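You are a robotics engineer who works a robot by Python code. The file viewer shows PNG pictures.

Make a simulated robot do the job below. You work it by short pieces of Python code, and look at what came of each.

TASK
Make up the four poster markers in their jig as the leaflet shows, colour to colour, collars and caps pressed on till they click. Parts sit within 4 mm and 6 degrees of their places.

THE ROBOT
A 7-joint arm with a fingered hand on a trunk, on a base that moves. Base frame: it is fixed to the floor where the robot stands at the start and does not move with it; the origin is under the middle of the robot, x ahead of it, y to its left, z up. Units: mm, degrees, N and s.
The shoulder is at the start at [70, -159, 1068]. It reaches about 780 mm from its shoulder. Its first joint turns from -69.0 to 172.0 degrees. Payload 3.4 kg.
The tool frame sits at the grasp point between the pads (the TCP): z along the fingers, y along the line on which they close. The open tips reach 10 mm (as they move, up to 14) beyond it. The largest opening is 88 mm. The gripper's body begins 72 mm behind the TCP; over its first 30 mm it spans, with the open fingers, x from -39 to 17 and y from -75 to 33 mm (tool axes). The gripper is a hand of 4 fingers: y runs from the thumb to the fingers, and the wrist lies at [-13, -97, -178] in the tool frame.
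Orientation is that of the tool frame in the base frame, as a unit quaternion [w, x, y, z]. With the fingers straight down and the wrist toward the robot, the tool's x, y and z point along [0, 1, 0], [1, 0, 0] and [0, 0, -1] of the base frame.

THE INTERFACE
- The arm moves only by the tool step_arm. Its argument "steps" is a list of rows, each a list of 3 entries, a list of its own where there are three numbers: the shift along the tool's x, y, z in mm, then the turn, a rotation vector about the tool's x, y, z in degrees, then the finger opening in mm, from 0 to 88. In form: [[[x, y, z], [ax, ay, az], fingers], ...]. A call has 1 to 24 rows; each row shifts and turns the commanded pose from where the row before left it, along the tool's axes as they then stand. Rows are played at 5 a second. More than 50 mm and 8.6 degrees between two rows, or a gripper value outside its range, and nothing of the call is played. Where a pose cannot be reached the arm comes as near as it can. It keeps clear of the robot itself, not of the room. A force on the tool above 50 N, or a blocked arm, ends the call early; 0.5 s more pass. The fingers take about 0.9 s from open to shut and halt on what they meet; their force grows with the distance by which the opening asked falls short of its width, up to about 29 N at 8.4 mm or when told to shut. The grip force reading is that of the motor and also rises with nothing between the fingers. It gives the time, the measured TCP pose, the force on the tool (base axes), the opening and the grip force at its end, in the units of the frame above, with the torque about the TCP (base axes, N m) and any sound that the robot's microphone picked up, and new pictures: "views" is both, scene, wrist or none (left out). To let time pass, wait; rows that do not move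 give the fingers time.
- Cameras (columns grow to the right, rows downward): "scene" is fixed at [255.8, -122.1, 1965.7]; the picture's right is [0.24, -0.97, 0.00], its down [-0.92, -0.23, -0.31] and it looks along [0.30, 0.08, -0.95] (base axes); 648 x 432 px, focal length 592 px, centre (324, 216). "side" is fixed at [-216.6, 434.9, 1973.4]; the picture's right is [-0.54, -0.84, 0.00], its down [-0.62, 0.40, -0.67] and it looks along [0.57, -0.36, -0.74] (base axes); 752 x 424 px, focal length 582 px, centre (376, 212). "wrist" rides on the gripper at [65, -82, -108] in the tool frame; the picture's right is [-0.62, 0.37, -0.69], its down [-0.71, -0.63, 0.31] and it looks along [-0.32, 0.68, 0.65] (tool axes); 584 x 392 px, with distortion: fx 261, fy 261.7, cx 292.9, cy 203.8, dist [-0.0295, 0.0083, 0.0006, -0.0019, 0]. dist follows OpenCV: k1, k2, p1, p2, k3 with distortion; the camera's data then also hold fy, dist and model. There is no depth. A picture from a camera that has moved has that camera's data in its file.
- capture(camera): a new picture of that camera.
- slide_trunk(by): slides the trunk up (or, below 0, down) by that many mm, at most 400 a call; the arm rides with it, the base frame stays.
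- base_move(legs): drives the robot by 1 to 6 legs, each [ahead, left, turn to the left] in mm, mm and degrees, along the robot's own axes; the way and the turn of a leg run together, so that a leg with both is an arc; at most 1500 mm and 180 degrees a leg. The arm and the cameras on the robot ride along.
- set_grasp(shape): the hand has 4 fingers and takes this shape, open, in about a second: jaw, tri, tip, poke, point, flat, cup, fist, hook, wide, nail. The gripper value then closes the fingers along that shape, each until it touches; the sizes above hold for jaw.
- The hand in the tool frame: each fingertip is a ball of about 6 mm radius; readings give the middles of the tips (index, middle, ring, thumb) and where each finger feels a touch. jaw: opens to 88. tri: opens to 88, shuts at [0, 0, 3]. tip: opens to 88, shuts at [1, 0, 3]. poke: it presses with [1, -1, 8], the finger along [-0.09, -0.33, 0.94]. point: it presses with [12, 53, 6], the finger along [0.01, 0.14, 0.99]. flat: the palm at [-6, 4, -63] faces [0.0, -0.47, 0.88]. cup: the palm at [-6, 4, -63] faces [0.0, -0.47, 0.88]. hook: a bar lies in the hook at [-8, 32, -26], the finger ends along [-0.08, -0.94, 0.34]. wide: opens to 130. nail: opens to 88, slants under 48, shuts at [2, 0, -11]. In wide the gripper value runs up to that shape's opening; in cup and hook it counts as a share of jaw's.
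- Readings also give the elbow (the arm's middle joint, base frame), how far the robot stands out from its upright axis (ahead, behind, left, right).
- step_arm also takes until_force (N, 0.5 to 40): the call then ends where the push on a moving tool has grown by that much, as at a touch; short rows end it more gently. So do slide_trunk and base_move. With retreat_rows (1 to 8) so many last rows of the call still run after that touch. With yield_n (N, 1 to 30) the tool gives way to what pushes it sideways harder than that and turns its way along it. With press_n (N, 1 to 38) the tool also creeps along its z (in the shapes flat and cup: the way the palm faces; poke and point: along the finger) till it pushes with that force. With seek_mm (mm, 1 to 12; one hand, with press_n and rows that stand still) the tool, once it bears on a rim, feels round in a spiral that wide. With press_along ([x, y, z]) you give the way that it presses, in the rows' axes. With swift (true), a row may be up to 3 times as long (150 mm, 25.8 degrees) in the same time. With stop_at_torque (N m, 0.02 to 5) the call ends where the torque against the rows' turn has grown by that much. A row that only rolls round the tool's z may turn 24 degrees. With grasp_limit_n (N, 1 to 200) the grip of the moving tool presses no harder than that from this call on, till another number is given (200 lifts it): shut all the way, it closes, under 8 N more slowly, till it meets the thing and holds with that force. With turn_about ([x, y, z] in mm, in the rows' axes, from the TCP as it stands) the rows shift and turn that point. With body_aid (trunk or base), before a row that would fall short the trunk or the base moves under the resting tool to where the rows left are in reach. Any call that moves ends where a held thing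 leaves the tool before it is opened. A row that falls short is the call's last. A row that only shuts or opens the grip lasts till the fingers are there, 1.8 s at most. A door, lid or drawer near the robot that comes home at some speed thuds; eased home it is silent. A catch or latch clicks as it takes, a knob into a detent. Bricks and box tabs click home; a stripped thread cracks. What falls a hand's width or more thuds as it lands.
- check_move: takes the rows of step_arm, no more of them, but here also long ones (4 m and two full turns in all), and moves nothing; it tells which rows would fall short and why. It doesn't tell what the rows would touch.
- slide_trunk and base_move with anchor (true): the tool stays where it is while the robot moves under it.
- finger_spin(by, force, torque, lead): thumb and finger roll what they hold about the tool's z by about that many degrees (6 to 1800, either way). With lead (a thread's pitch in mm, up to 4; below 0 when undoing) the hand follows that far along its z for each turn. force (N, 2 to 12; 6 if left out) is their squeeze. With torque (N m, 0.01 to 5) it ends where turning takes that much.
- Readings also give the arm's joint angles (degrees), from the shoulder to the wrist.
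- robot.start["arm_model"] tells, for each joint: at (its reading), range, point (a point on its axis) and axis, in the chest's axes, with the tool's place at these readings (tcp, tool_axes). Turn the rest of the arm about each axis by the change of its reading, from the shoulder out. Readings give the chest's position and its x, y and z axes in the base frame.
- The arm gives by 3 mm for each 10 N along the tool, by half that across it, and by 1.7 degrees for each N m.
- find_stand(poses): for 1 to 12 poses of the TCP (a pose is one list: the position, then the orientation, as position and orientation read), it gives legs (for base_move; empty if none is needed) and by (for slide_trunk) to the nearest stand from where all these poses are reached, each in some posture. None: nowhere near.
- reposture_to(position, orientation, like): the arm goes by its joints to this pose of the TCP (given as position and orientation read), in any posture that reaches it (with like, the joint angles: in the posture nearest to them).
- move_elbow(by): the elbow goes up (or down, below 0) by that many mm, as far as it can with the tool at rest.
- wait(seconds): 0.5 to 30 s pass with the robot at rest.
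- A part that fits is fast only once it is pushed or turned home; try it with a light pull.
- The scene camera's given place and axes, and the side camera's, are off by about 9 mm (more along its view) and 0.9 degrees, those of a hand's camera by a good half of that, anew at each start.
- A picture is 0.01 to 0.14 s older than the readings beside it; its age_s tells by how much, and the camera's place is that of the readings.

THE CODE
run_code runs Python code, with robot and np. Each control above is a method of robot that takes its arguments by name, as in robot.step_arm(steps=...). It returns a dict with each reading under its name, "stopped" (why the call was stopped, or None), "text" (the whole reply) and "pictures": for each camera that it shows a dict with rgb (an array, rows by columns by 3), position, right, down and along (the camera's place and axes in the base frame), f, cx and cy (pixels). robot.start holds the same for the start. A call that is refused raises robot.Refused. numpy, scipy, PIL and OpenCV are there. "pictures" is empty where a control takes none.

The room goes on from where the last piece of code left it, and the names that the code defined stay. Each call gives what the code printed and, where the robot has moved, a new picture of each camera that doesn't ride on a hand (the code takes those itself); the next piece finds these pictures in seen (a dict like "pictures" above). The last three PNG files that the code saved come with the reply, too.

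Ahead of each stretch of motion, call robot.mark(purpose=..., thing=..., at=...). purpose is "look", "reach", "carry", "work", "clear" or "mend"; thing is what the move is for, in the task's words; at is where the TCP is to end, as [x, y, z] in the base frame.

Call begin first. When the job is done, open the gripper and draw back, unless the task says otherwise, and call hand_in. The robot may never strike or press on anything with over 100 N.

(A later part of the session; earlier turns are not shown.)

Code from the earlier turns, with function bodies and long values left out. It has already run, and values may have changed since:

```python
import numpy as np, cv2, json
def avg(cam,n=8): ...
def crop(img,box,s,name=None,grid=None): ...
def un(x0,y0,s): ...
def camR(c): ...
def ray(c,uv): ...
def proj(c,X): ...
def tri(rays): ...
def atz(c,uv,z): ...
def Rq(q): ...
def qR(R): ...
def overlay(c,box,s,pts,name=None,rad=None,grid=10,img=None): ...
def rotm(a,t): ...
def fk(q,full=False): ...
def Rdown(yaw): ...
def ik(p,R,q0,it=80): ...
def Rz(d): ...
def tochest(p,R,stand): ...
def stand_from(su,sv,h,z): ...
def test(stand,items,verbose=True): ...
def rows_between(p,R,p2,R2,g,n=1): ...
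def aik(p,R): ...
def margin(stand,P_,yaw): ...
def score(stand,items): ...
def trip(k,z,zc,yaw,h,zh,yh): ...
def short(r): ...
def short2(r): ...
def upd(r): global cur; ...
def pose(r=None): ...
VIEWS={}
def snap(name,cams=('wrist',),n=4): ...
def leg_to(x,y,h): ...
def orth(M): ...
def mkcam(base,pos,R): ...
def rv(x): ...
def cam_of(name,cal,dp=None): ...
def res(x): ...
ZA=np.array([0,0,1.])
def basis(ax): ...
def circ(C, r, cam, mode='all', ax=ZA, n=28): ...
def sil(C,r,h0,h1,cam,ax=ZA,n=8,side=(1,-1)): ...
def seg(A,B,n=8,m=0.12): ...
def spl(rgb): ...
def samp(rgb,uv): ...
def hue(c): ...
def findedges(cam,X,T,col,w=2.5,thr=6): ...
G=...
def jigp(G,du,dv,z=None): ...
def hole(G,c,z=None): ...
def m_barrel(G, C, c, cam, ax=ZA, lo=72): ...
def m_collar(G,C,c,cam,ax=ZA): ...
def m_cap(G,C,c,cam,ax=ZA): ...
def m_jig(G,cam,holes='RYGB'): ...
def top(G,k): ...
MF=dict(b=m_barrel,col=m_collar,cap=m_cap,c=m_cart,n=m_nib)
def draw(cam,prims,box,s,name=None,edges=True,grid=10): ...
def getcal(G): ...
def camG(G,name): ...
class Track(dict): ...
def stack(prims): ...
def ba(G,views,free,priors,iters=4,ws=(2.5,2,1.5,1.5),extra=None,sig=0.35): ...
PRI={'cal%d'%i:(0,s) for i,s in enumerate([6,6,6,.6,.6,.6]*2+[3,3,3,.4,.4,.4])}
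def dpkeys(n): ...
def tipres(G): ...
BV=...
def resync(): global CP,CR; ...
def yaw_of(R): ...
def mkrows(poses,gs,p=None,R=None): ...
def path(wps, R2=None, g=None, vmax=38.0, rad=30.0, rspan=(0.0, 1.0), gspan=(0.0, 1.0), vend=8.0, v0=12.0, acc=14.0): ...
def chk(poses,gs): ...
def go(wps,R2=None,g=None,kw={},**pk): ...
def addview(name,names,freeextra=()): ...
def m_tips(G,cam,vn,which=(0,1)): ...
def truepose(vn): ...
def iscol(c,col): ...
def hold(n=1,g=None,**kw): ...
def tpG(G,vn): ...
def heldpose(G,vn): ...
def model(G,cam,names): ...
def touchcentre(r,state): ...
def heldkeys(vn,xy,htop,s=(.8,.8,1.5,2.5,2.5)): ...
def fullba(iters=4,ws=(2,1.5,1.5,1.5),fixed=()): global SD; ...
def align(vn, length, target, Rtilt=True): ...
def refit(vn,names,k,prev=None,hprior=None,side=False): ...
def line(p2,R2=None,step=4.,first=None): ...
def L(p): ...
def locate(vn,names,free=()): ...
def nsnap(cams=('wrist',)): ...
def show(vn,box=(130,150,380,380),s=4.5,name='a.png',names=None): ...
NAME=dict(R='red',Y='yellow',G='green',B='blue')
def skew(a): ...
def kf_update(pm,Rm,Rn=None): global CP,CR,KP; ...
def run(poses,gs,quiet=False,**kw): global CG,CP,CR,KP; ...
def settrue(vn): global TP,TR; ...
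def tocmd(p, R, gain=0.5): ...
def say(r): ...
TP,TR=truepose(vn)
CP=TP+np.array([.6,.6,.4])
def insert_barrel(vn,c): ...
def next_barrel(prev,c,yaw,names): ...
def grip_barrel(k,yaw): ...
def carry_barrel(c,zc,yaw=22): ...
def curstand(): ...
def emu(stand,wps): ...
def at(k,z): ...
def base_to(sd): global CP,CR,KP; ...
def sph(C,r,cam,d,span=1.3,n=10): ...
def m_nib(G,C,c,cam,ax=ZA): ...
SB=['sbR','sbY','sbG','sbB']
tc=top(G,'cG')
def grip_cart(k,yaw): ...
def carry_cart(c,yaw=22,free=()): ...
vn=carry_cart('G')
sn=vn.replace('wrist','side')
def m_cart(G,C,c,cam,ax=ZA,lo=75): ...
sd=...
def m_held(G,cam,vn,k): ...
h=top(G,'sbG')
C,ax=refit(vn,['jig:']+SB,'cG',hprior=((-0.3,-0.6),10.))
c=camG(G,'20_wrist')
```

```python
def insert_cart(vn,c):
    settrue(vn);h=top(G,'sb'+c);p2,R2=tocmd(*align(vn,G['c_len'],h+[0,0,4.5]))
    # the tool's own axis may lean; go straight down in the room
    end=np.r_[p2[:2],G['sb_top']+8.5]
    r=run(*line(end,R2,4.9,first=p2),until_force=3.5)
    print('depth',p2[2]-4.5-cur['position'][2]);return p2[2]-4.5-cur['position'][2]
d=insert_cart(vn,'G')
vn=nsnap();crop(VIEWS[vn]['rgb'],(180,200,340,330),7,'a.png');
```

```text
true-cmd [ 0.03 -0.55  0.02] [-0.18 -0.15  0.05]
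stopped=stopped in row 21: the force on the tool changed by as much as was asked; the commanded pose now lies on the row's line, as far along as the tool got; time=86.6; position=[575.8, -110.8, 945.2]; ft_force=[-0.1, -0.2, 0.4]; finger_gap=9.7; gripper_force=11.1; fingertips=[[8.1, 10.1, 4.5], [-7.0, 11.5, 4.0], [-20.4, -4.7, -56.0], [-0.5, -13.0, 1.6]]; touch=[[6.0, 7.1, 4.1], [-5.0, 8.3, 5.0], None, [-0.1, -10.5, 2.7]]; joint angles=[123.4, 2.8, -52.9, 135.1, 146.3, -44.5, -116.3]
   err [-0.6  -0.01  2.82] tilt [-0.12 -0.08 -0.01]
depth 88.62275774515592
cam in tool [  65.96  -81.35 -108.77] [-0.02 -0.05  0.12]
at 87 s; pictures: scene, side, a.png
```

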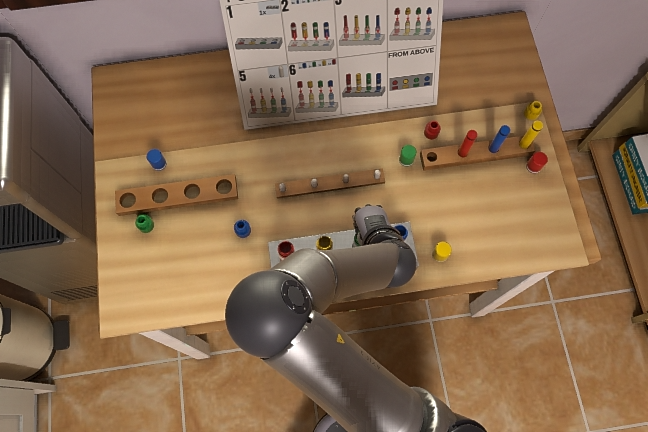

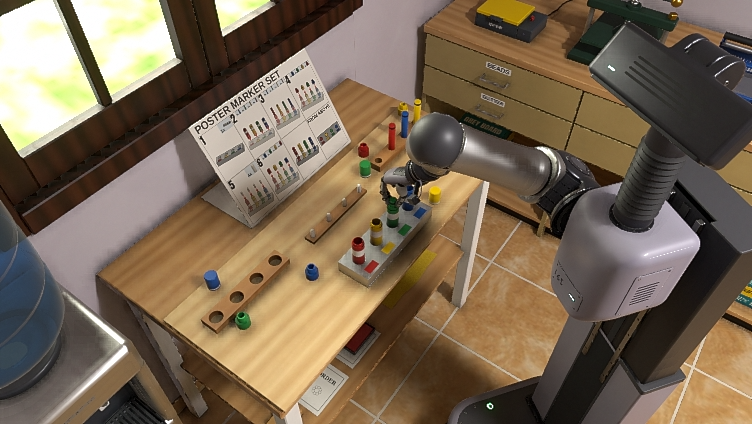

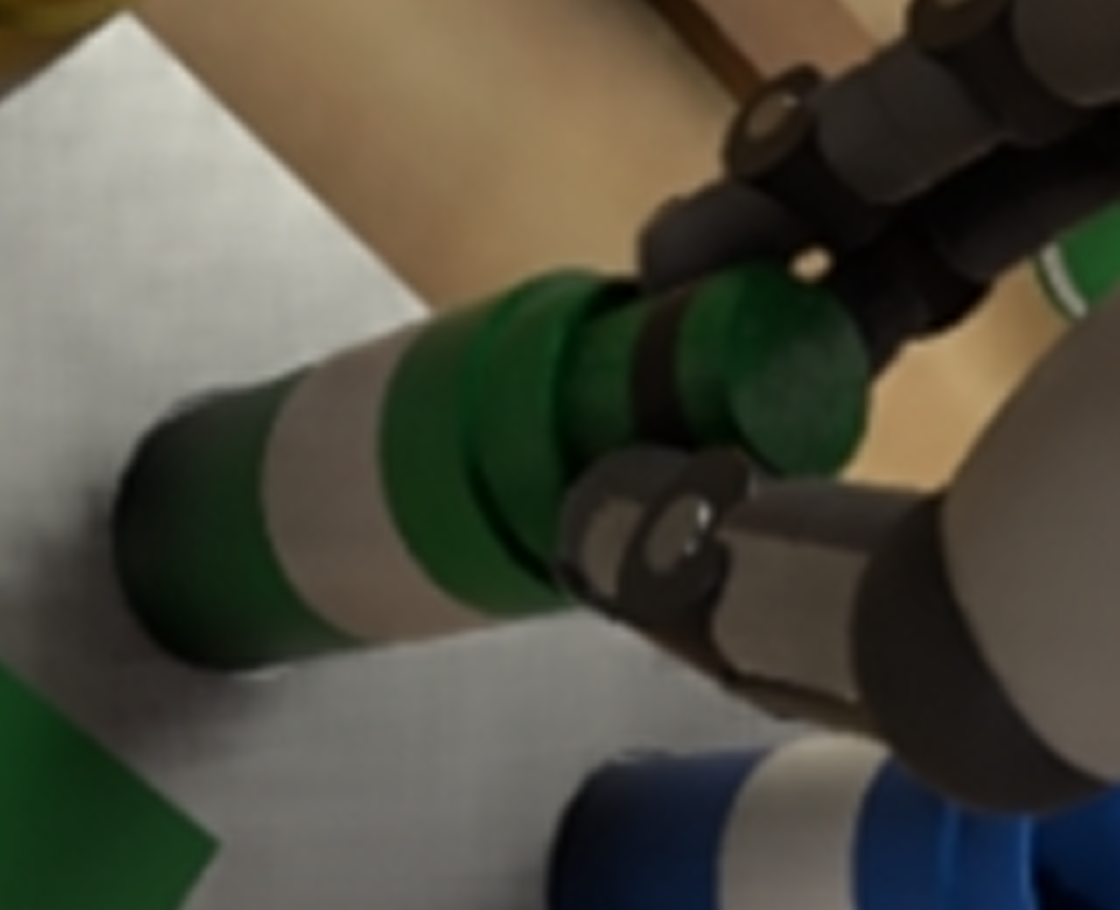

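```python
robot.mark(purpose='clear',thing='green cartridge',at=L(CP+[0,0,45]))
hold(1,34)
vn=nsnap()
for c in 'RYGB':
    G['sc'+c+'x'],G['sc'+c+'y']=top(G,'sb'+c)[:2]
G['sc_top']=950.
def m_sc(G,C,c,cam,ax=ZA):
    return [(circ(C,G['c_rt'],cam,'far',ax,16),c),(circ(C-ax*G['c_k0'],G['c_r'],cam,'mid',ax,18),c)]
MF['sc']=m_sc
locate(vn,['jig:','sbY','sbB','sbR'])
show(vn,(180,200,340,330),7,names=['scG','sbG']);
```

```text
time=88.1; position=[575.8, -110.7, 944.9]; ft_force=[0.1, -0.1, 0.5]; mean force=[-0.1, -0.16, 0.14]; finger_gap=32.7; gripper_force=0.1; fingertips=[[8.2, 23.1, 4.1], [-7.6, 22.9, 2.7], [-20.6, -5.9, -46.5], [0.7, -23.6, 3.4]]; joint angles=[123.4, 2.9, -52.9, 135.1, 146.3, -44.5, -116.3]
   err [-0.43  0.11 -0.3 ] tilt [-0.1  -0.07 -0.01]
cam in tool [  65.96  -81.35 -108.86] [-0.02 -0.01  0.11]
{'23_wrist': (183, 0.12)}
23_wrist [ 0.75 -0.08 -0.79  0.01  0.04  0.06]
true-cmd [ 0.31  0.03 -1.09] [-0.09 -0.03  0.05]
at 88 s; pictures: scene, side, a.png
```

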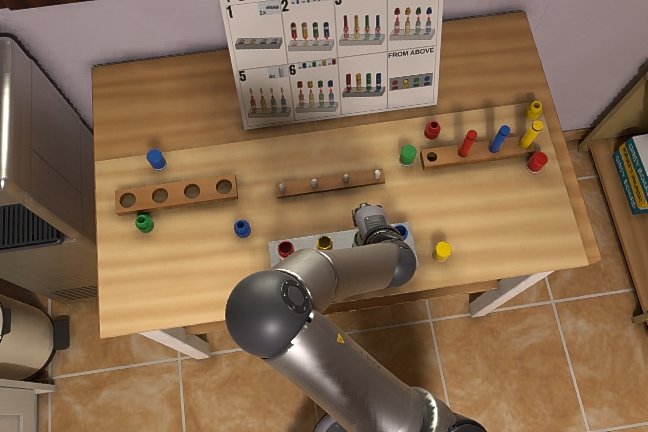

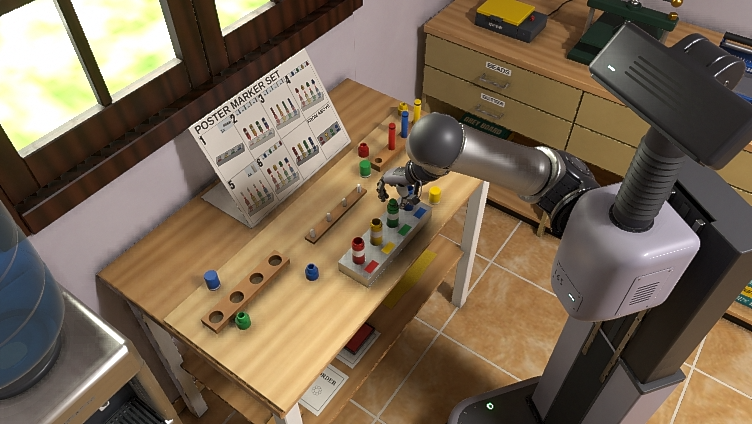

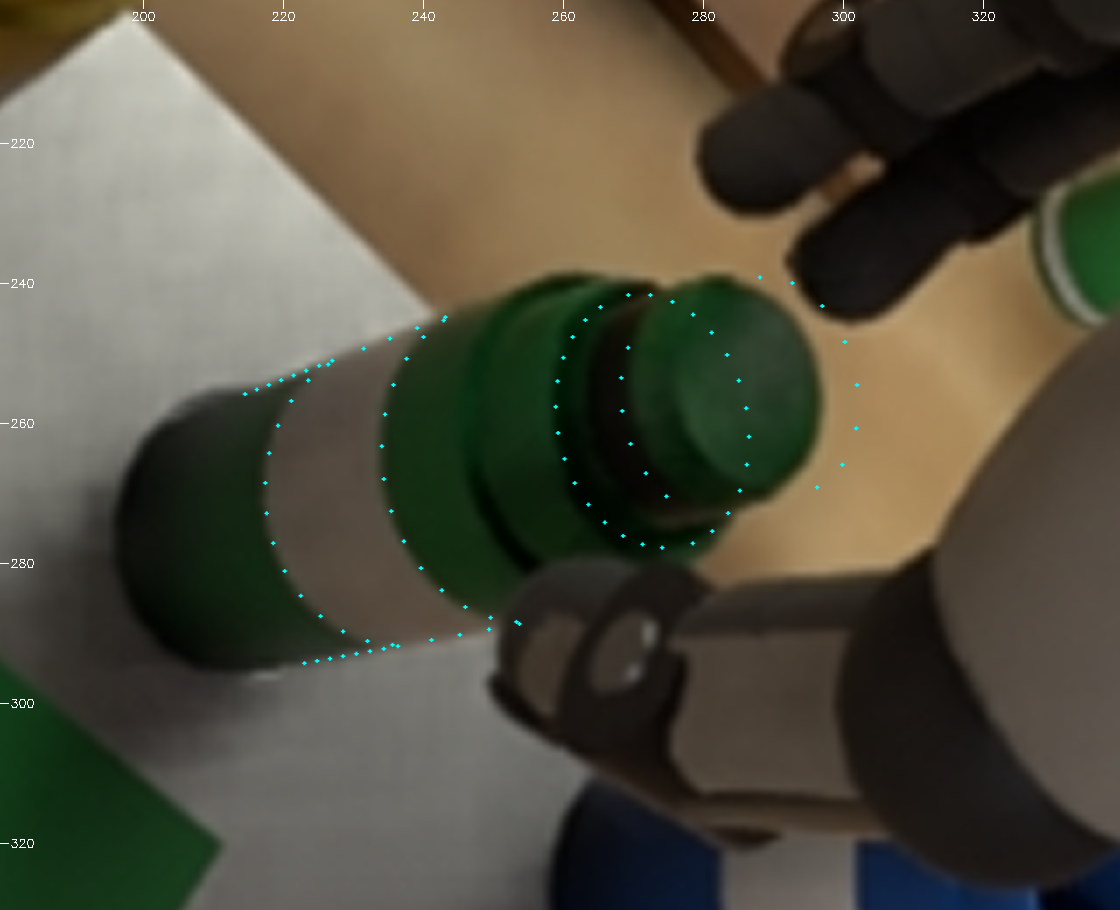

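```python
G['sc_top']=945.7
sd=ba(G,{vn:['scG']},['sc_top','scGx','scGy'],{'scGx':(G['sbGx'],.7),'scGy':(G['sbGy'],.7)},4);print(G['sc_top'])
def reach_cart(c,yaw,names):
    tc=top(G,'c'+c)
    robot.mark(purpose='reach',thing=NAME[c]+' cartridge',at=L(tc+[0,0,-5]))
    go([np.r_[CP[:2],990],tc+[0,0,45],tc+[0,0,16]],Rdown(yaw),36,rad=[20,22],rspan=(.1,.9))
    vn=nsnap();locate(vn,names);d=TR.T@(tc-TP);print('top in tool',d);assert np.hypot(*d[:2])<4
def grip_cart(k,yaw):
    p2,R2=tocmd(top(G,k)+[0,0,-5],Rdown(yaw))
    go([p2+[0,0,12],p2],R2,32,rad=5,kw=dict(quiet=True))
    r=hold(1,0,grasp_limit_n=11)
    assert 7<r['finger_gap']<19 and sum(t is not None for t in r['touch'])>=2
def carry_cart(c,yaw=22):
    h=top(G,'sb'+c);ht=8.5
    robot.mark(purpose='carry',thing=NAME[c]+' cartridge',at=L(h+[0,0,12]))
    r=go([np.r_[CP[:2],1060],np.r_[h[:2],1070],h+[0,0,G['c_len']-ht+3+9]],Rdown(yaw),rad=[55,20],rspan=(.2,.9),v0=8,acc=10)
    vn=nsnap(('wrist','side'))
    C,ax=refit(vn,['jig:']+SB,'c'+c,hprior=(touchcentre(8.6,cur)*.5,ht));print('foot - mouth',C-ax*G['c_len']-h,'axis',np.degrees(ax[:2]))
    show(vn,(150,200,330,340),7);settrue(vn);return vn
def insert_cart(vn,c):
    settrue(vn);h=top(G,'sb'+c);p2,R2=tocmd(*align(vn,G['c_len'],h+[0,0,4.5]))
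    end=np.r_[p2[:2],G['sb_top']+12.5]
    r=run(*line(end,R2,4.9,first=p2),until_force=3.5)
    print('depth',p2[2]-4.5-cur['position'][2]);return p2[2]-4.5-cur['position'][2]
reach_cart('R',12,['capG','colR','cR','cY','colY','capR'])
grip_cart('cR',12)
vn=carry_cart('R',35)
```

```text
{'23_wrist': (12, 0.12)}
945.8794556081579
time=91.0; position=[826.9, -274.0, 950.3]; ft_force=[-0.7, -0.6, 0.1]; finger_gap=32.8; gripper_force=0.0; fingertips=[[8.2, 23.1, 4.1], [-7.5, 23.6, 4.7], [-20.6, -5.9, -46.5], [0.7, -23.6, 3.4]]; joint angles=[127.6, 52.3, -69.7, 73.8, 93.4, -34.0, -78.7]
   err [-0.34 -1.43 -0.99] tilt [-0.    0.    0.02]
cam in tool [  64.84  -82.71 -109.7 ] [-0.22 -0.    0.08]
{'24_wrist': (180, 0.25)}
24_wrist [-0.17  0.21  0.35  0.19 -0.11  0.05]
true-cmd [-0.4  -0.83 -0.11] [ 0.18 -0.12  0.09]
top in tool [ 1.04  0.72 15.36]
time=93.1; position=[828.9, -273.1, 930.9]; ft_force=[-0.7, 0.9, -0.4]; mean force=[-0.02, 0.03, 0.34]; finger_gap=9.0; gripper_force=7.4; fingertips=[[8.9, 8.8, 4.2], [-6.7, 11.4, 2.1], [-21.2, -6.6, -47.9], [-1.1, -13.9, 3.3]]; touch=[[7.1, 6.2, 3.8], [-5.1, 7.1, 3.2], None, [-1.9, -10.7, 3.2]]; joint angles=[125.9, 54.7, -65.8, 72.0, 93.9, -31.3, -80.5]
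   err [ 1.17 -0.75  0.24] tilt [-0.13 -0.13  0.05]
time=97.6; position=[524.6, 20.9, 1045.6]; ft_force=[0.3, -0.6, -0.1]; finger_gap=8.3; gripper_force=11.3; fingertips=[[9.0, 9.5, 3.8], [-6.7, 11.4, 2.1], [-20.7, -3.9, -55.8], [0.3, -14.2, 2.6]]; touch=[[6.8, 7.3, 3.6], [-5.5, 7.3, 3.2], None, [1.0, -9.3, 3.0]]; joint angles=[147.8, -13.8, -40.1, 129.5, 110.1, -19.3, -85.7]
   err [0.49 0.19 0.92] tilt [-0.21 -0.15  0.23]
cam in tool [  66.    -81.83 -109.2 ] [ 0.01 -0.04  0.06]
{'25_wrist': (177, 0.12), '25_side': (34, 0.37)}
25_wrist [-0.99 -0.48 -0.42  0.04  0.01 -0.05] held [ 0.44 -0.09  8.5   0.49  1.1 ] sd [0.39 0.48 0.69 0.54 0.49]
foot - mouth [-1.63 -2.06  9.52] axis [0.47 1.2 ]
true-cmd [-0.55 -0.3   0.27] [-0.15 -0.14  0.16]
at 98 s; pictures: scene, side, a.png
```

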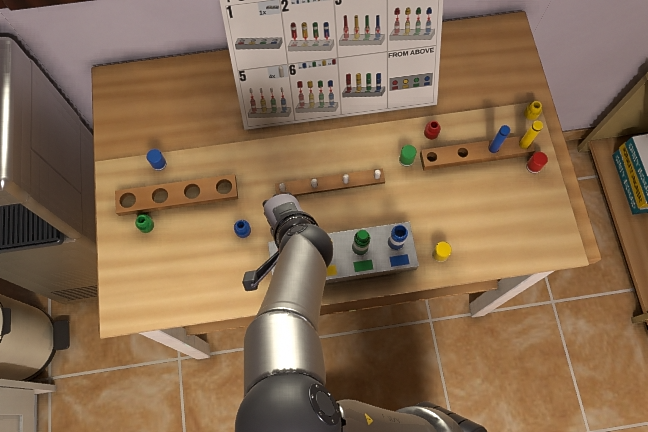

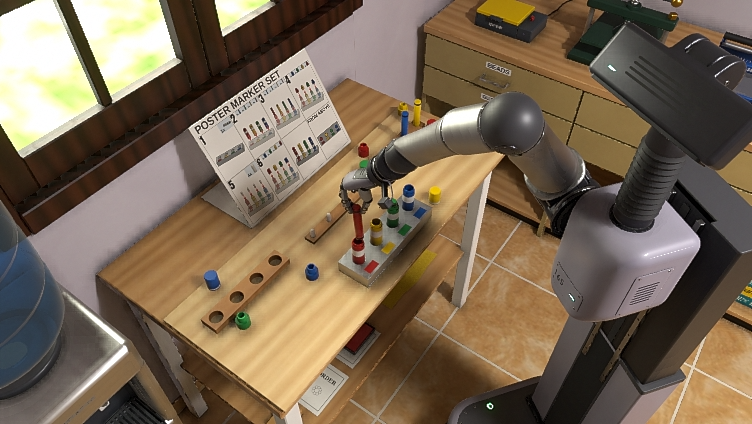

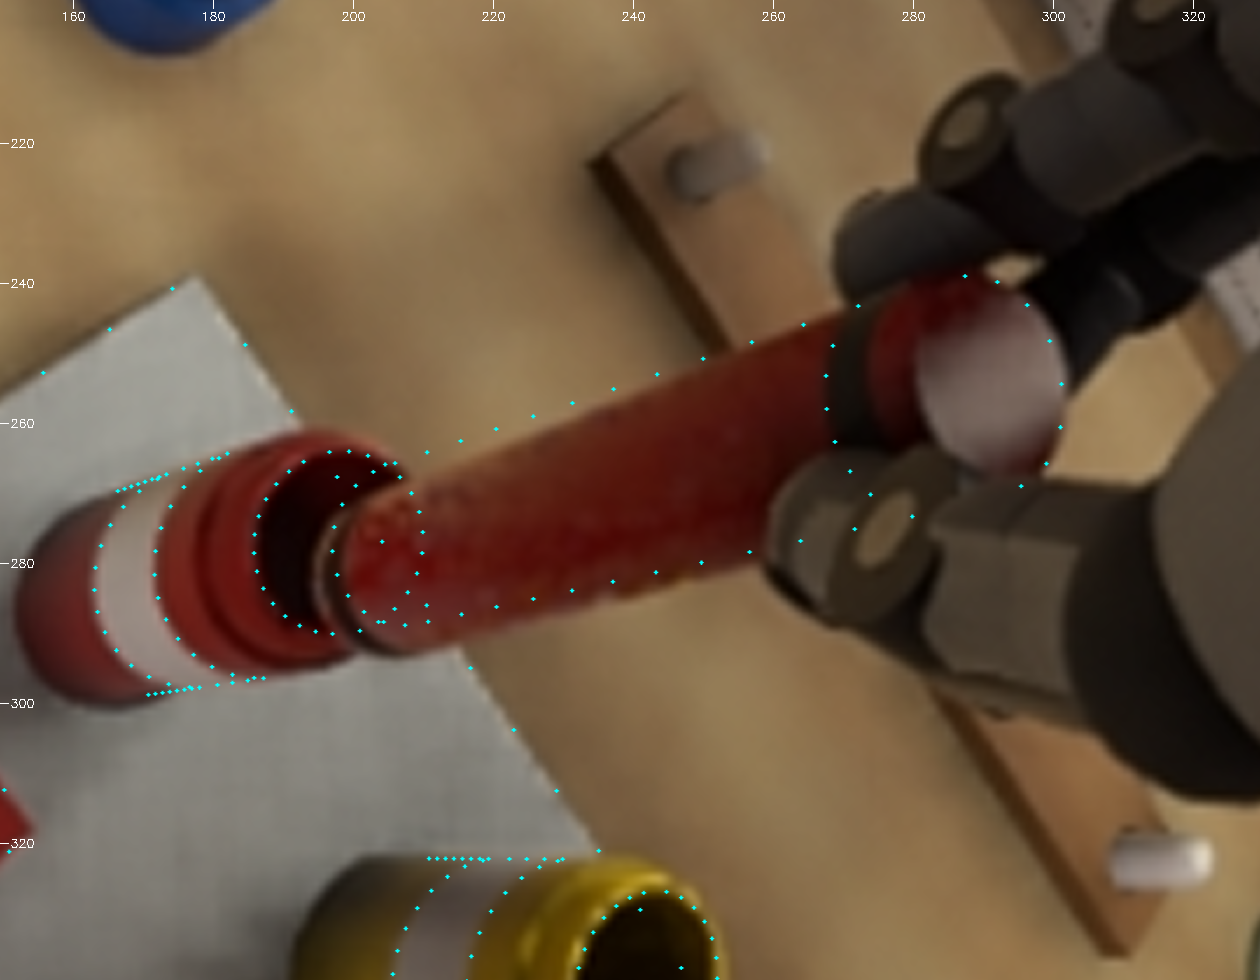

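```python
def edgescore(cam,prims):
    tot=0
    for (X,T),col in prims:
        uv=proj(cam,X);t=proj(cam,X+T*0.1)-uv;t/=np.linalg.norm(t,axis=1)[:,None]+1e-12;n=np.c_[-t[:,1],t[:,0]]
        a=samp(cam['rgb'],uv+1.2*n);b=samp(cam['rgb'],uv-1.2*n);g=np.minimum(np.linalg.norm(a-b,axis=1),45)
        if col:
            a=samp(cam['rgb'],uv+2*n);b=samp(cam['rgb'],uv-2*n);g=g*(0.4+0.6*(iscol(a,col)|iscol(b,col)))
        tot+=g.sum()
    return tot
def refit(vn,names,k,hprior,span=7,ps=(.8,.8,1.5,4,4),useside=True):
    hk=heldkeys(vn,*hprior,s=ps);ks=dpkeys(vn);pr={**PRI,**{q:(0,1.2 if i<3 else .15) for i,q in enumerate(ks)}}
    ba(G,{vn:names},ks,pr,3,ws=(4,2.5,2))
    nm='held:%s:%s'%(vn,k);BV[vn]=names+[nm];vs={vn:BV[vn]};cam=camG(G,vn);best=[]
    for a in np.arange(-span,span+.1,span/7):
        for b in np.arange(-span,span+.1,span/7):
            G2=dict(G);G2[hk[3]]=a;G2[hk[4]]=b;best.append((edgescore(cam,model(G2,cam,[nm]))*(1-0.0008*(a*a+b*b)),a,b))
    _,G[hk[3]],G[hk[4]]=max(best)
    sn=vn.replace('wrist','side')
    if sn in VIEWS and useside: vs[sn]=[nm]
    sd=ba(G,vs,ks+hk,pr,5,ws=(3,2.5,2,1.5))
    print(vn,np.array([G[q] for q in ks]),'held',np.array([G[q] for q in hk]),'sd',np.array([sd[q] for q in hk]))
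    return heldpose(G,vn)
h=top(G,'sbR')
C,ax=refit(vn,['jig:']+SB,'cR',hprior=((0,-0.6),8.5));print('foot - mouth',C-ax*G['c_len']-h,'axis',np.degrees(ax[:2]))
show(vn,(150,200,330,340),7);
sn=vn.replace('wrist','side');c=camG(G,sn);draw(c,model(G,c,['held:%s:cR'%vn,'sbR']),(325,185,395,275),11,'b.png',False);
```

```text
{'25_wrist': (162, 0.12)}
{'25_wrist': (192, 0.12), '25_side': (42, 0.19)}
25_wrist [-0.93 -0.37 -0.46  0.    0.02 -0.06] held [ 0.43 -0.24  8.69  2.04  1.85] sd [0.37 0.48 0.66 0.24 0.28]
foot - mouth [-1.24 -5.03  9.77] axis [0.21 2.94]
at 98 s; pictures: a.png, b.png
```

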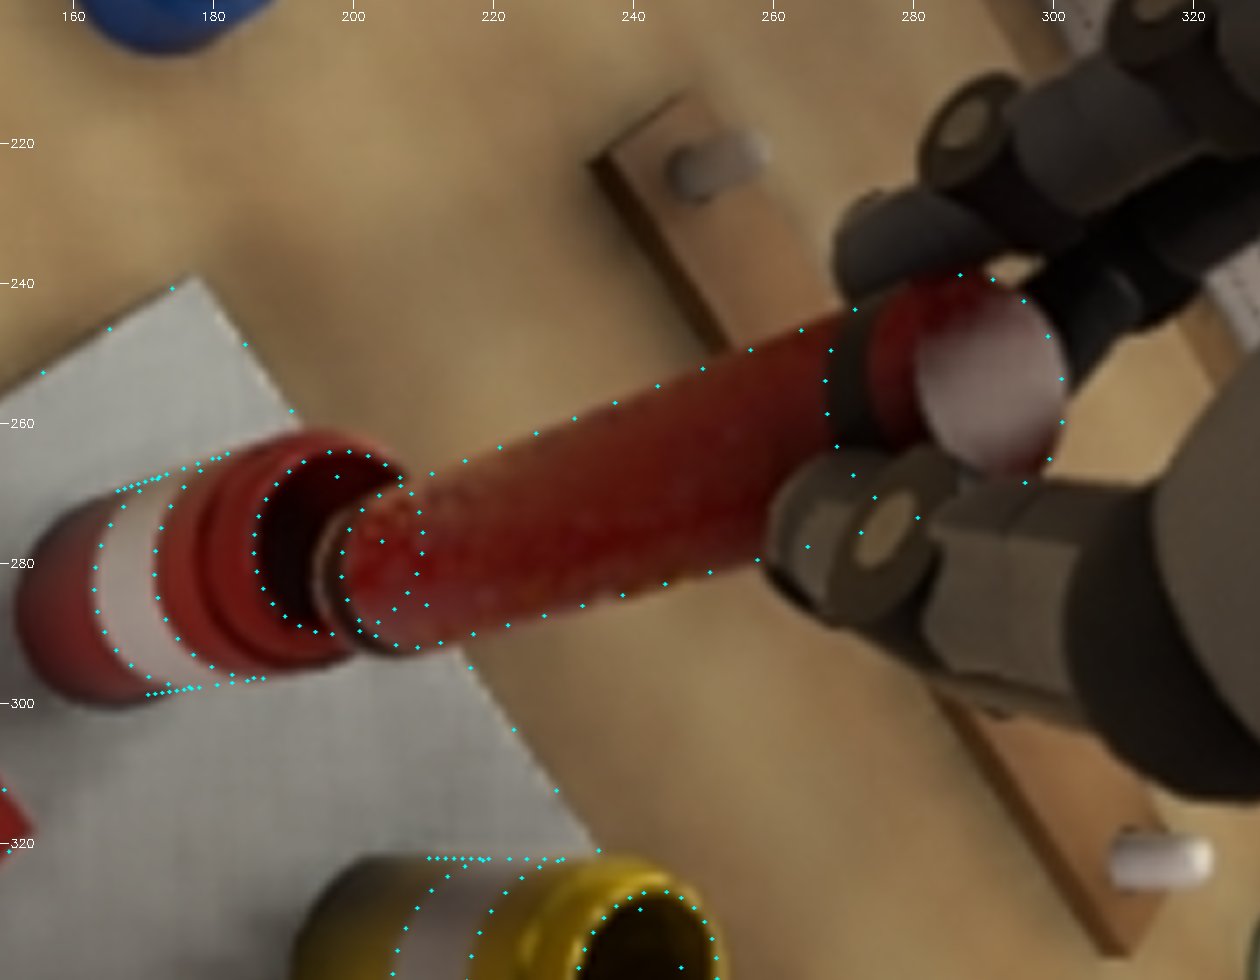

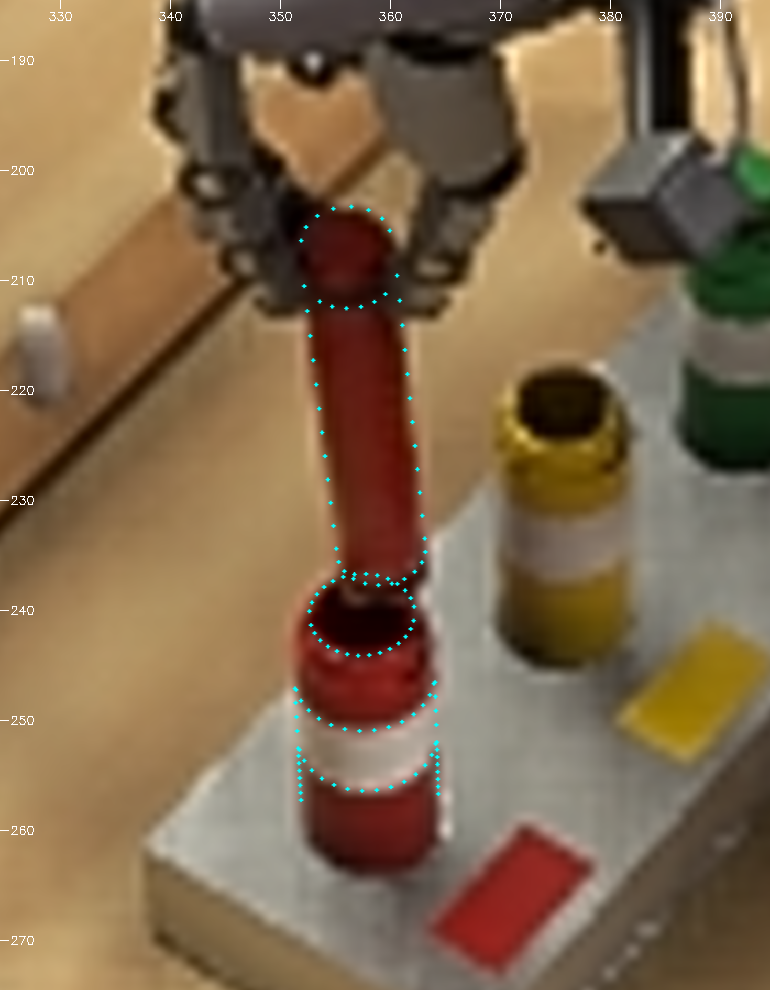

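```python
def insert_cart(vn,c):
    settrue(vn);h=top(G,'sb'+c);p2,R2=tocmd(*align(vn,G['c_len'],h+[0,0,5]))
    end=np.r_[p2[:2],G['sb_top']+12.5];ps,gs=line(end,R2,4.9,first=p2);assert chk(ps,gs)
    r=run(ps,gs,until_force=3.5)
    print('depth',p2[2]-5-cur['position'][2]);return p2[2]-5-cur['position'][2]
def drop_cart(c):
    robot.mark(purpose='clear',thing=NAME[c]+' cartridge',at=L(CP+[0,0,45]))
    hold(1,36,quiet=True);vn=nsnap();locate(vn,['jig:']+SB)
    G2=dict(G);ba(G2,{vn:['sc'+c]},['sc_top','sc%sx'%c,'sc%sy'%c],{'sc%sx'%c:(G['sb%sx'%c],.7),'sc%sy'%c:(G['sb%sy'%c],.7)},4,ws=(4,3,2,1.5));print('cartridge top',G2['sc_top'])
    show(vn,(180,200,340,330),5,'b.png',names=['sc'+c,'sb'+c]);assert abs(G2['sc_top']-945.9)<2.5
d=insert_cart(vn,'R');assert d>84
drop_cart('R')
reach_cart('B',5,['capG','colR','cB','cY','colY','capR'])
grip_cart('cB',5)
vn=carry_cart('B',22)
```

```text
true-cmd [-0.49 -0.18  0.23] [-0.19 -0.13  0.15]
time=102.3; position=[525.8, 20.5, 945.3]; ft_force=[-0.4, 0.0, 0.5]; finger_gap=6.8; gripper_force=11.1; fingertips=[[9.0, 9.5, 3.8], [-8.6, 10.4, 2.7], [-20.7, -3.9, -55.8], [-0.9, -13.7, 2.4]]; touch=[[6.3, 6.7, 4.0], [-6.1, 6.7, 4.1], None, [-0.7, -9.4, 2.7]]; joint angles=[123.4, -14.3, -41.0, 128.5, 146.8, -36.6, -107.2]
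   err [ 1.01  0.05 -1.08] tilt [-0.12  0.03 -0.01]
depth 90.06218964486607
cam in tool [  65.52  -83.56 -107.81] [ 0.03 -0.1   0.07]
{'26_wrist': (118, 0.37)}
26_wrist [-1.1  -0.23 -0.53 -0.02  0.08 -0.02]
true-cmd [-0.21 -0.51 -1.4 ] [-0.12  0.12 -0.02]
{'26_wrist': (10, 0.12)}
cartridge top 944.9625500469142
time=107.7; position=[851.0, -333.3, 950.4]; ft_force=[0.0, 0.0, -0.7]; finger_gap=36.1; gripper_force=0.1; fingertips=[[8.5, 24.2, 2.8], [-8.2, 24.4, 2.8], [-20.8, -5.8, -47.7], [0.2, -25.5, 3.8]]; joint angles=[125.0, 61.1, -72.9, 61.5, 86.0, -35.5, -64.3]
   err [-0.58 -0.46 -0.89] tilt [ 0.07  0.25 -0.22]
cam in tool [  64.3   -80.89 -108.86] [ 0.06 -0.03  0.09]
{'27_wrist': (145, 0.12)}
27_wrist [ 1.54  0.33  0.2   0.03 -0.01 -0.16]
true-cmd [ 1.19  0.05 -0.33] [ 0.08  0.2  -0.34]
top in tool [ 0.18 -0.88 15.31]
time=110.4; position=[852.3, -334.1, 932.2]; ft_force=[0.2, 0.8, 0.8]; mean force=[0.06, -0.1, -0.15]; finger_gap=14.8; gripper_force=7.3; fingertips=[[6.5, 12.8, 2.7], [-6.4, 11.3, 3.1], [-21.3, -6.1, -48.1], [0.7, -13.3, 2.0]]; touch=[[4.1, 10.0, 2.7], [-5.0, 7.7, 3.0], None, [0.4, -9.0, 1.7]]; joint angles=[124.6, 63.7, -69.1, 60.3, 86.4, -32.9, -67.5]
   err [ 1.27 -1.17  1.54] tilt [ 0.2  -0.04  0.24]
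time=113.9; position=[602.2, -173.2, 1045.8]; ft_force=[0.7, 0.6, -1.2]; finger_gap=12.4; gripper_force=11.5; fingertips=[[6.9, 12.1, 3.0], [-6.6, 9.9, 2.8], [-21.1, -2.8, -54.8], [-0.1, -13.2, 1.9]]; touch=[[5.2, 8.2, 2.3], [-4.8, 7.6, 2.8], None, [-0.3, -10.5, 1.7]]; joint angles=[136.9, 1.3, -76.2, 135.3, 110.3, -45.2, -101.2]
   err [-0.26  2.05  1.12] tilt [0.   0.   0.02]
cam in tool [  66.36  -81.68 -109.2 ] [ 0.1  -0.09  0.09]
{'28_wrist': (194, 0.12)}
{'28_wrist': (212, 0.12), '28_side': (41, 0.25)}
28_wrist [-0.37 -0.9   0.03  0.01  0.05 -0.01] held [ 1.25  0.31  7.97  2.23 -1.31] sd [0.41 0.46 0.65 0.43 0.36]
foot - mouth [ 2.65 -0.29  9.72] axis [-2.    1.57]
true-cmd [-0.61  0.74  0.91] [0.01 0.04 0.02]
at 114 s; pictures: scene, side, b.png, a.png
```

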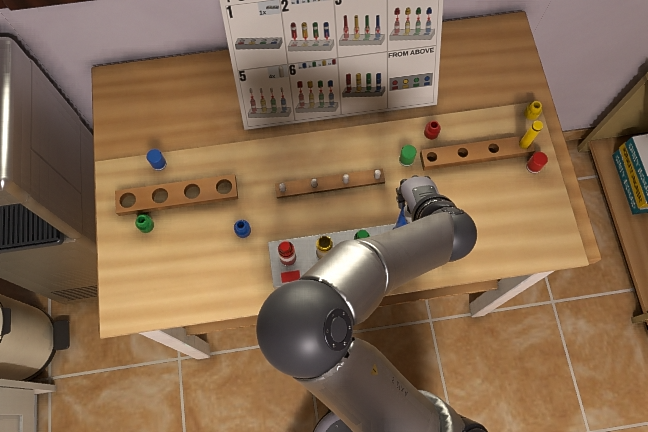

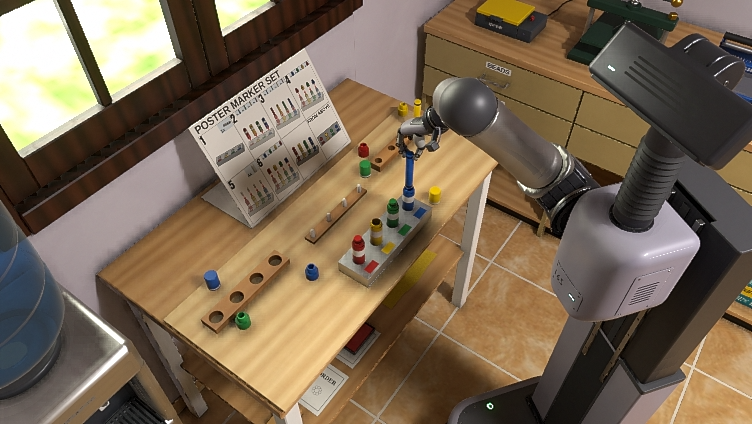

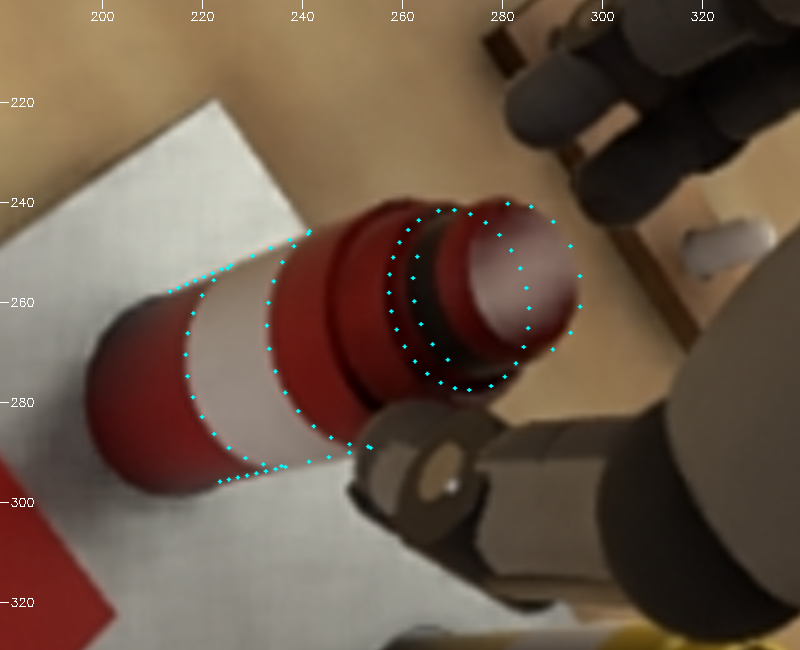

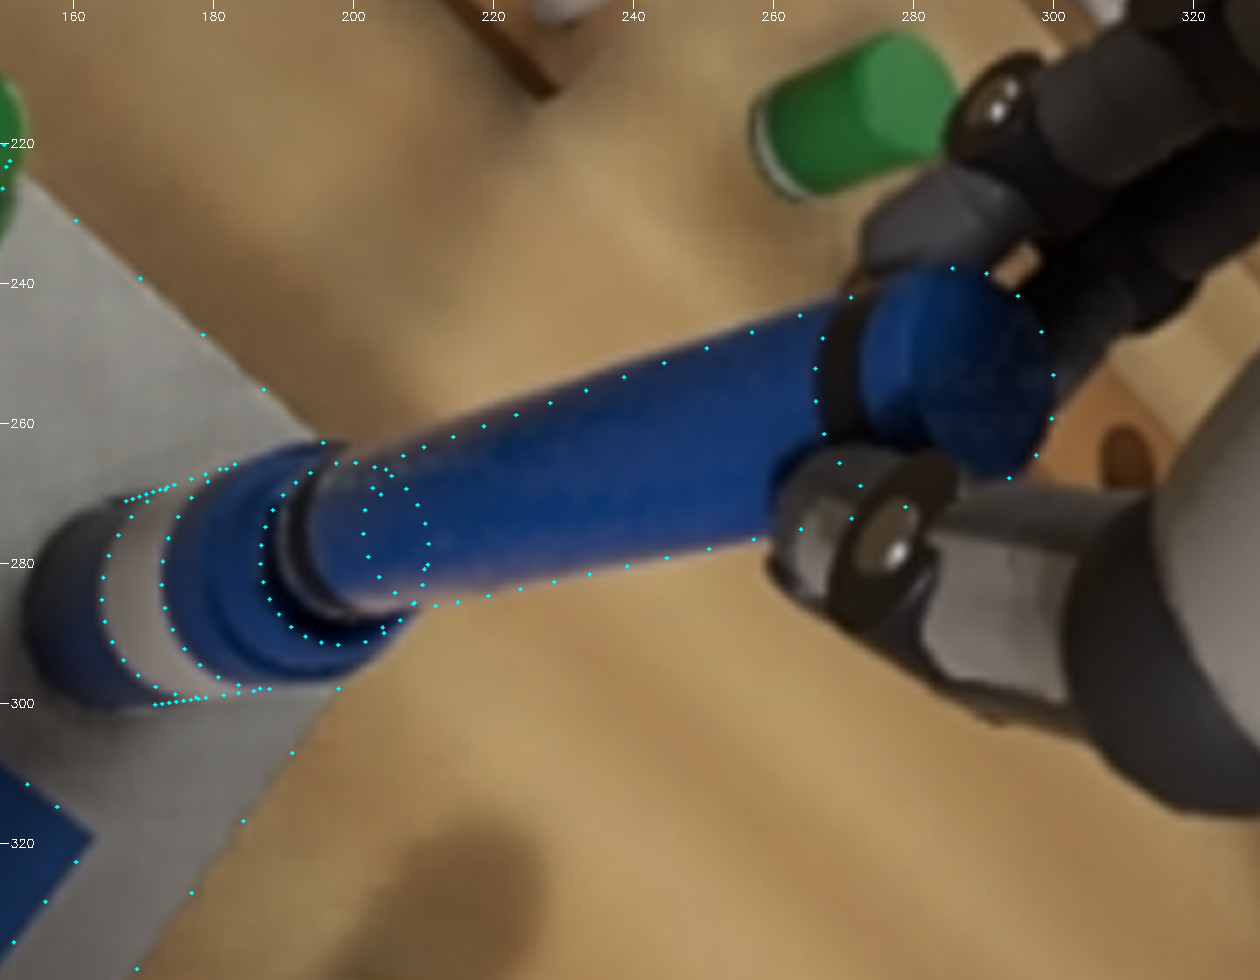

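```python
def bandscore(G2,cam,vn,c):
    C,ax=heldpose(G2,vn);ln=G2['c_len'];s=0
    for d,dark in((ln-7.3,1),(ln-14,0),(7.3,1),(14,0)):
        X,_=circ(C-ax*d,G2['c_r'],cam,'mid',ax,24);v=samp(cam['rgb'],proj(cam,X));sat=v.max(1)-v.min(1)
        s+=np.sum(np.clip(sat,0,40)*(-1 if dark else 1))*(3 if d>50 else 1)
    return s
def refit(vn,names,k,hprior,span=7,ps=(.8,.8,1.5,4,4),useside=True):
    hk=heldkeys(vn,*hprior,s=ps);ks=dpkeys(vn);pr={**PRI,**{q:(0,1.2 if i<3 else .15) for i,q in enumerate(ks)}}
    ba(G,{vn:names},ks,pr,3,ws=(4,2.5,2))
    nm='held:%s:%s'%(vn,k);BV[vn]=names+[nm];vs={vn:BV[vn]};cam=camG(G,vn);best=[]
    for a in np.arange(-span,span+.1,span/10):
        for b in np.arange(-span,span+.1,span/10):
            G2=dict(G);G2[hk[3]]=a;G2[hk[4]]=b;s=edgescore(cam,model(G2,cam,[nm]))
            if k[:-1]=='c': s+=bandscore(G2,cam,vn,k[-1])
            best.append((s*(1-0.0008*(a*a+b*b)),a,b))
    _,G[hk[3]],G[hk[4]]=max(best);print('start',max(best))
    sn=vn.replace('wrist','side')
    if sn in VIEWS and useside: vs[sn]=[nm]
    sd=ba(G,vs,ks+hk,pr,5,ws=(2.5,2,2,1.5))
    print(vn,np.array([G[q] for q in ks]),'held',np.array([G[q] for q in hk]),'sd',np.array([sd[q] for q in hk]))
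    return heldpose(G,vn)
h=top(G,'sbB')
C,ax=refit(vn,['jig:']+SB,'cB',hprior=((0.4,-0.3),7.5));print('foot - mouth',C-ax*G['c_len']-h,'axis',np.degrees(ax[:2]))
show(vn,(150,200,330,340),7);
sn=vn.replace('wrist','side');c=camG(G,sn);draw(c,model(G,c,['held:%s:cB'%vn,'sbB']),(375,130,445,220),11,'b.png',False);
```

```text
{'28_wrist': (195, 0.12)}
start (np.float64(2234.427707708728), np.float64(-2.0999999999999988), np.float64(1.4000000000000021))
{'28_wrist': (216, 0.12), '28_side': (44, 0.12)}
28_wrist [-0.29 -0.82 -0.02 -0.01  0.07 -0.01] held [ 1.33  0.22  7.73 -1.01  1.49] sd [0.42 0.47 0.64 0.29 0.27]
foot - mouth [-4.04  3.18  9.39] axis [ 1.83 -0.37]
at 114 s; pictures: a.png, b.png
```

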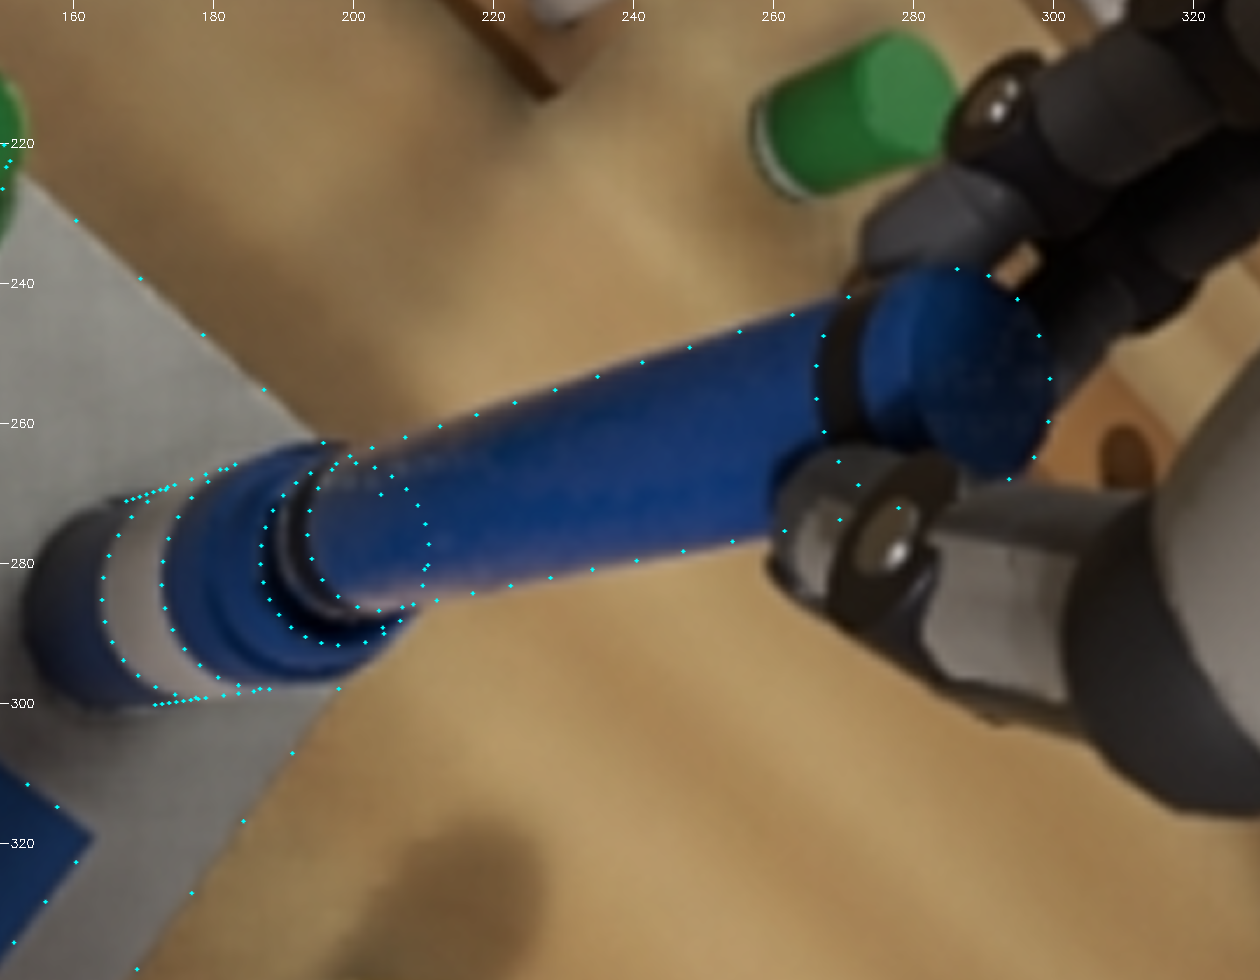

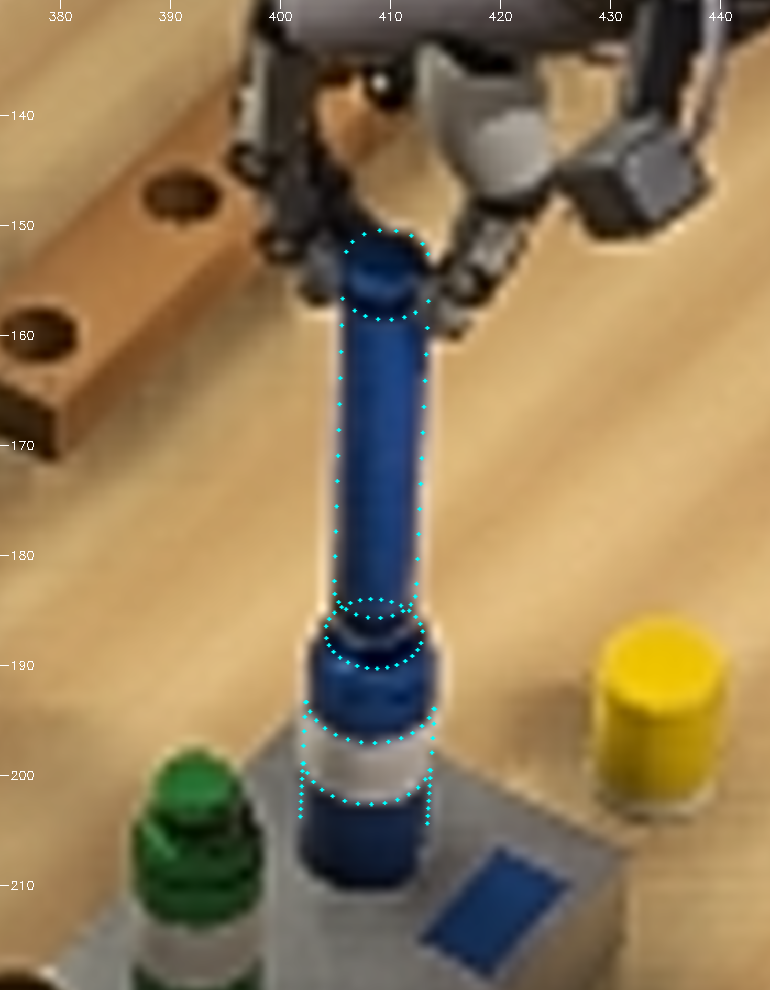

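```python
d=insert_cart(vn,'B');assert d>84
drop_cart('B')
reach_cart('Y',0,['colR','cY','colY','capR'])
grip_cart('cY',0)
vn=carry_cart('Y',30)
```

```text
true-cmd [-0.54  0.81  0.86] [-0.    0.06  0.02]
time=118.5; position=[601.3, -177.7, 945.9]; ft_force=[0.8, -1.3, -1.3]; finger_gap=12.5; gripper_force=10.8; fingertips=[[6.9, 12.1, 3.0], [-8.5, 9.5, 2.9], [-21.1, -2.8, -54.8], [-0.1, -13.2, 1.9]]; touch=[[6.2, 7.5, 3.0], [-5.6, 7.0, 3.3], None, [-0.3, -9.5, 2.0]]; joint angles=[120.6, 12.8, -62.4, 134.2, 139.8, -53.7, -120.0]
   err [-1.64 -0.75 -0.48] tilt [ 0.24 -0.05 -0.23]
depth 90.12836678512292
cam in tool [  66.38  -81.03 -109.64] [ 0.15 -0.07  0.13]
{'29_wrist': (181, 0.12)}
29_wrist [ 0.57 -0.62  0.1  -0.04  0.09 -0.01]
true-cmd [-0.98 -1.26 -0.29] [0.24 0.14 0.03]
{'29_wrist': (11, 0.12)}
cartridge top 945.4651138534382
time=124.0; position=[876.0, -393.5, 951.9]; ft_force=[-1.2, -0.5, 0.0]; finger_gap=35.2; gripper_force=0.1; fingertips=[[7.2, 24.2, 3.3], [-7.2, 23.6, 2.7], [-20.8, -5.4, -47.0], [0.0, -23.7, 2.7]]; joint angles=[114.3, 72.7, -72.7, 43.4, 83.6, -40.7, -50.4]
   err [-0.11 -0.21  0.61] tilt [ 0.24 -0.08  0.  ]
cam in tool [  66.36  -82.95 -108.34] [ 0.19 -0.07  0.19]
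{'30_wrist': (117, 0.25)}
30_wrist [-0.15  0.58 -0.31  0.03  0.07 -0.07]
true-cmd [-0.23  0.42  0.19] [ 0.25  0.01 -0.06]
top in tool [-0.46  0.26 16.29]
time=126.6; position=[875.6, -394.3, 930.1]; ft_force=[1.0, 0.6, -0.6]; mean force=[0.15, 0.08, 0.32]; finger_gap=13.9; gripper_force=7.8; fingertips=[[7.1, 10.7, 3.2], [-7.1, 9.6, 2.8], [-20.5, -6.6, -48.4], [-0.5, -15.3, 1.9]]; touch=[[5.2, 7.1, 3.1], [-5.2, 5.6, 3.2], None, [1.7, -11.8, 2.4]]; joint angles=[111.5, 75.7, -64.9, 40.4, 78.9, -37.6, -49.7]
   err [-0.58 -0.69 -0.06] tilt [ 0.33  0.08 -0.18]
time=132.4; position=[550.4, -47.1, 1047.7]; ft_force=[-0.6, 0.2, 0.0]; finger_gap=11.5; gripper_force=10.5; fingertips=[[8.5, 9.6, 3.0], [-8.4, 9.0, 2.6], [-20.7, -3.2, -56.3], [-0.7, -13.8, 1.8]]; touch=[[6.4, 6.4, 3.5], [-5.4, 6.4, 2.2], None, [0.5, -10.0, 1.8]]; joint angles=[147.5, -10.5, -51.2, 134.9, 112.9, -25.7, -94.3]
   err [-0.03 -1.3   3.02] tilt [-0.1   0.06  0.25]
cam in tool [  65.6   -81.68 -108.62] [0.16 0.01 0.08]
{'31_wrist': (247, 0.25)}
start (np.float64(1609.1659425724577), np.float64(-0.6999999999999984), np.float64(1.4000000000000021))
{'31_wrist': (254, 0.25), '31_side': (35, 0.25)}
31_wrist [ 0.01  0.11 -0.31  0.06  0.06 -0.06] held [ 0.52 -0.49  8.22  0.28  1.18] sd [0.42 0.49 0.7  0.31 0.37]
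foot - mouth [-2.43 -2.51 11.46] axis [0.99 0.88]
true-cmd [ 0.07 -0.8   1.91] [-0.07  0.07  0.16]
at 132 s; pictures: scene, side, b.png, a.png
```

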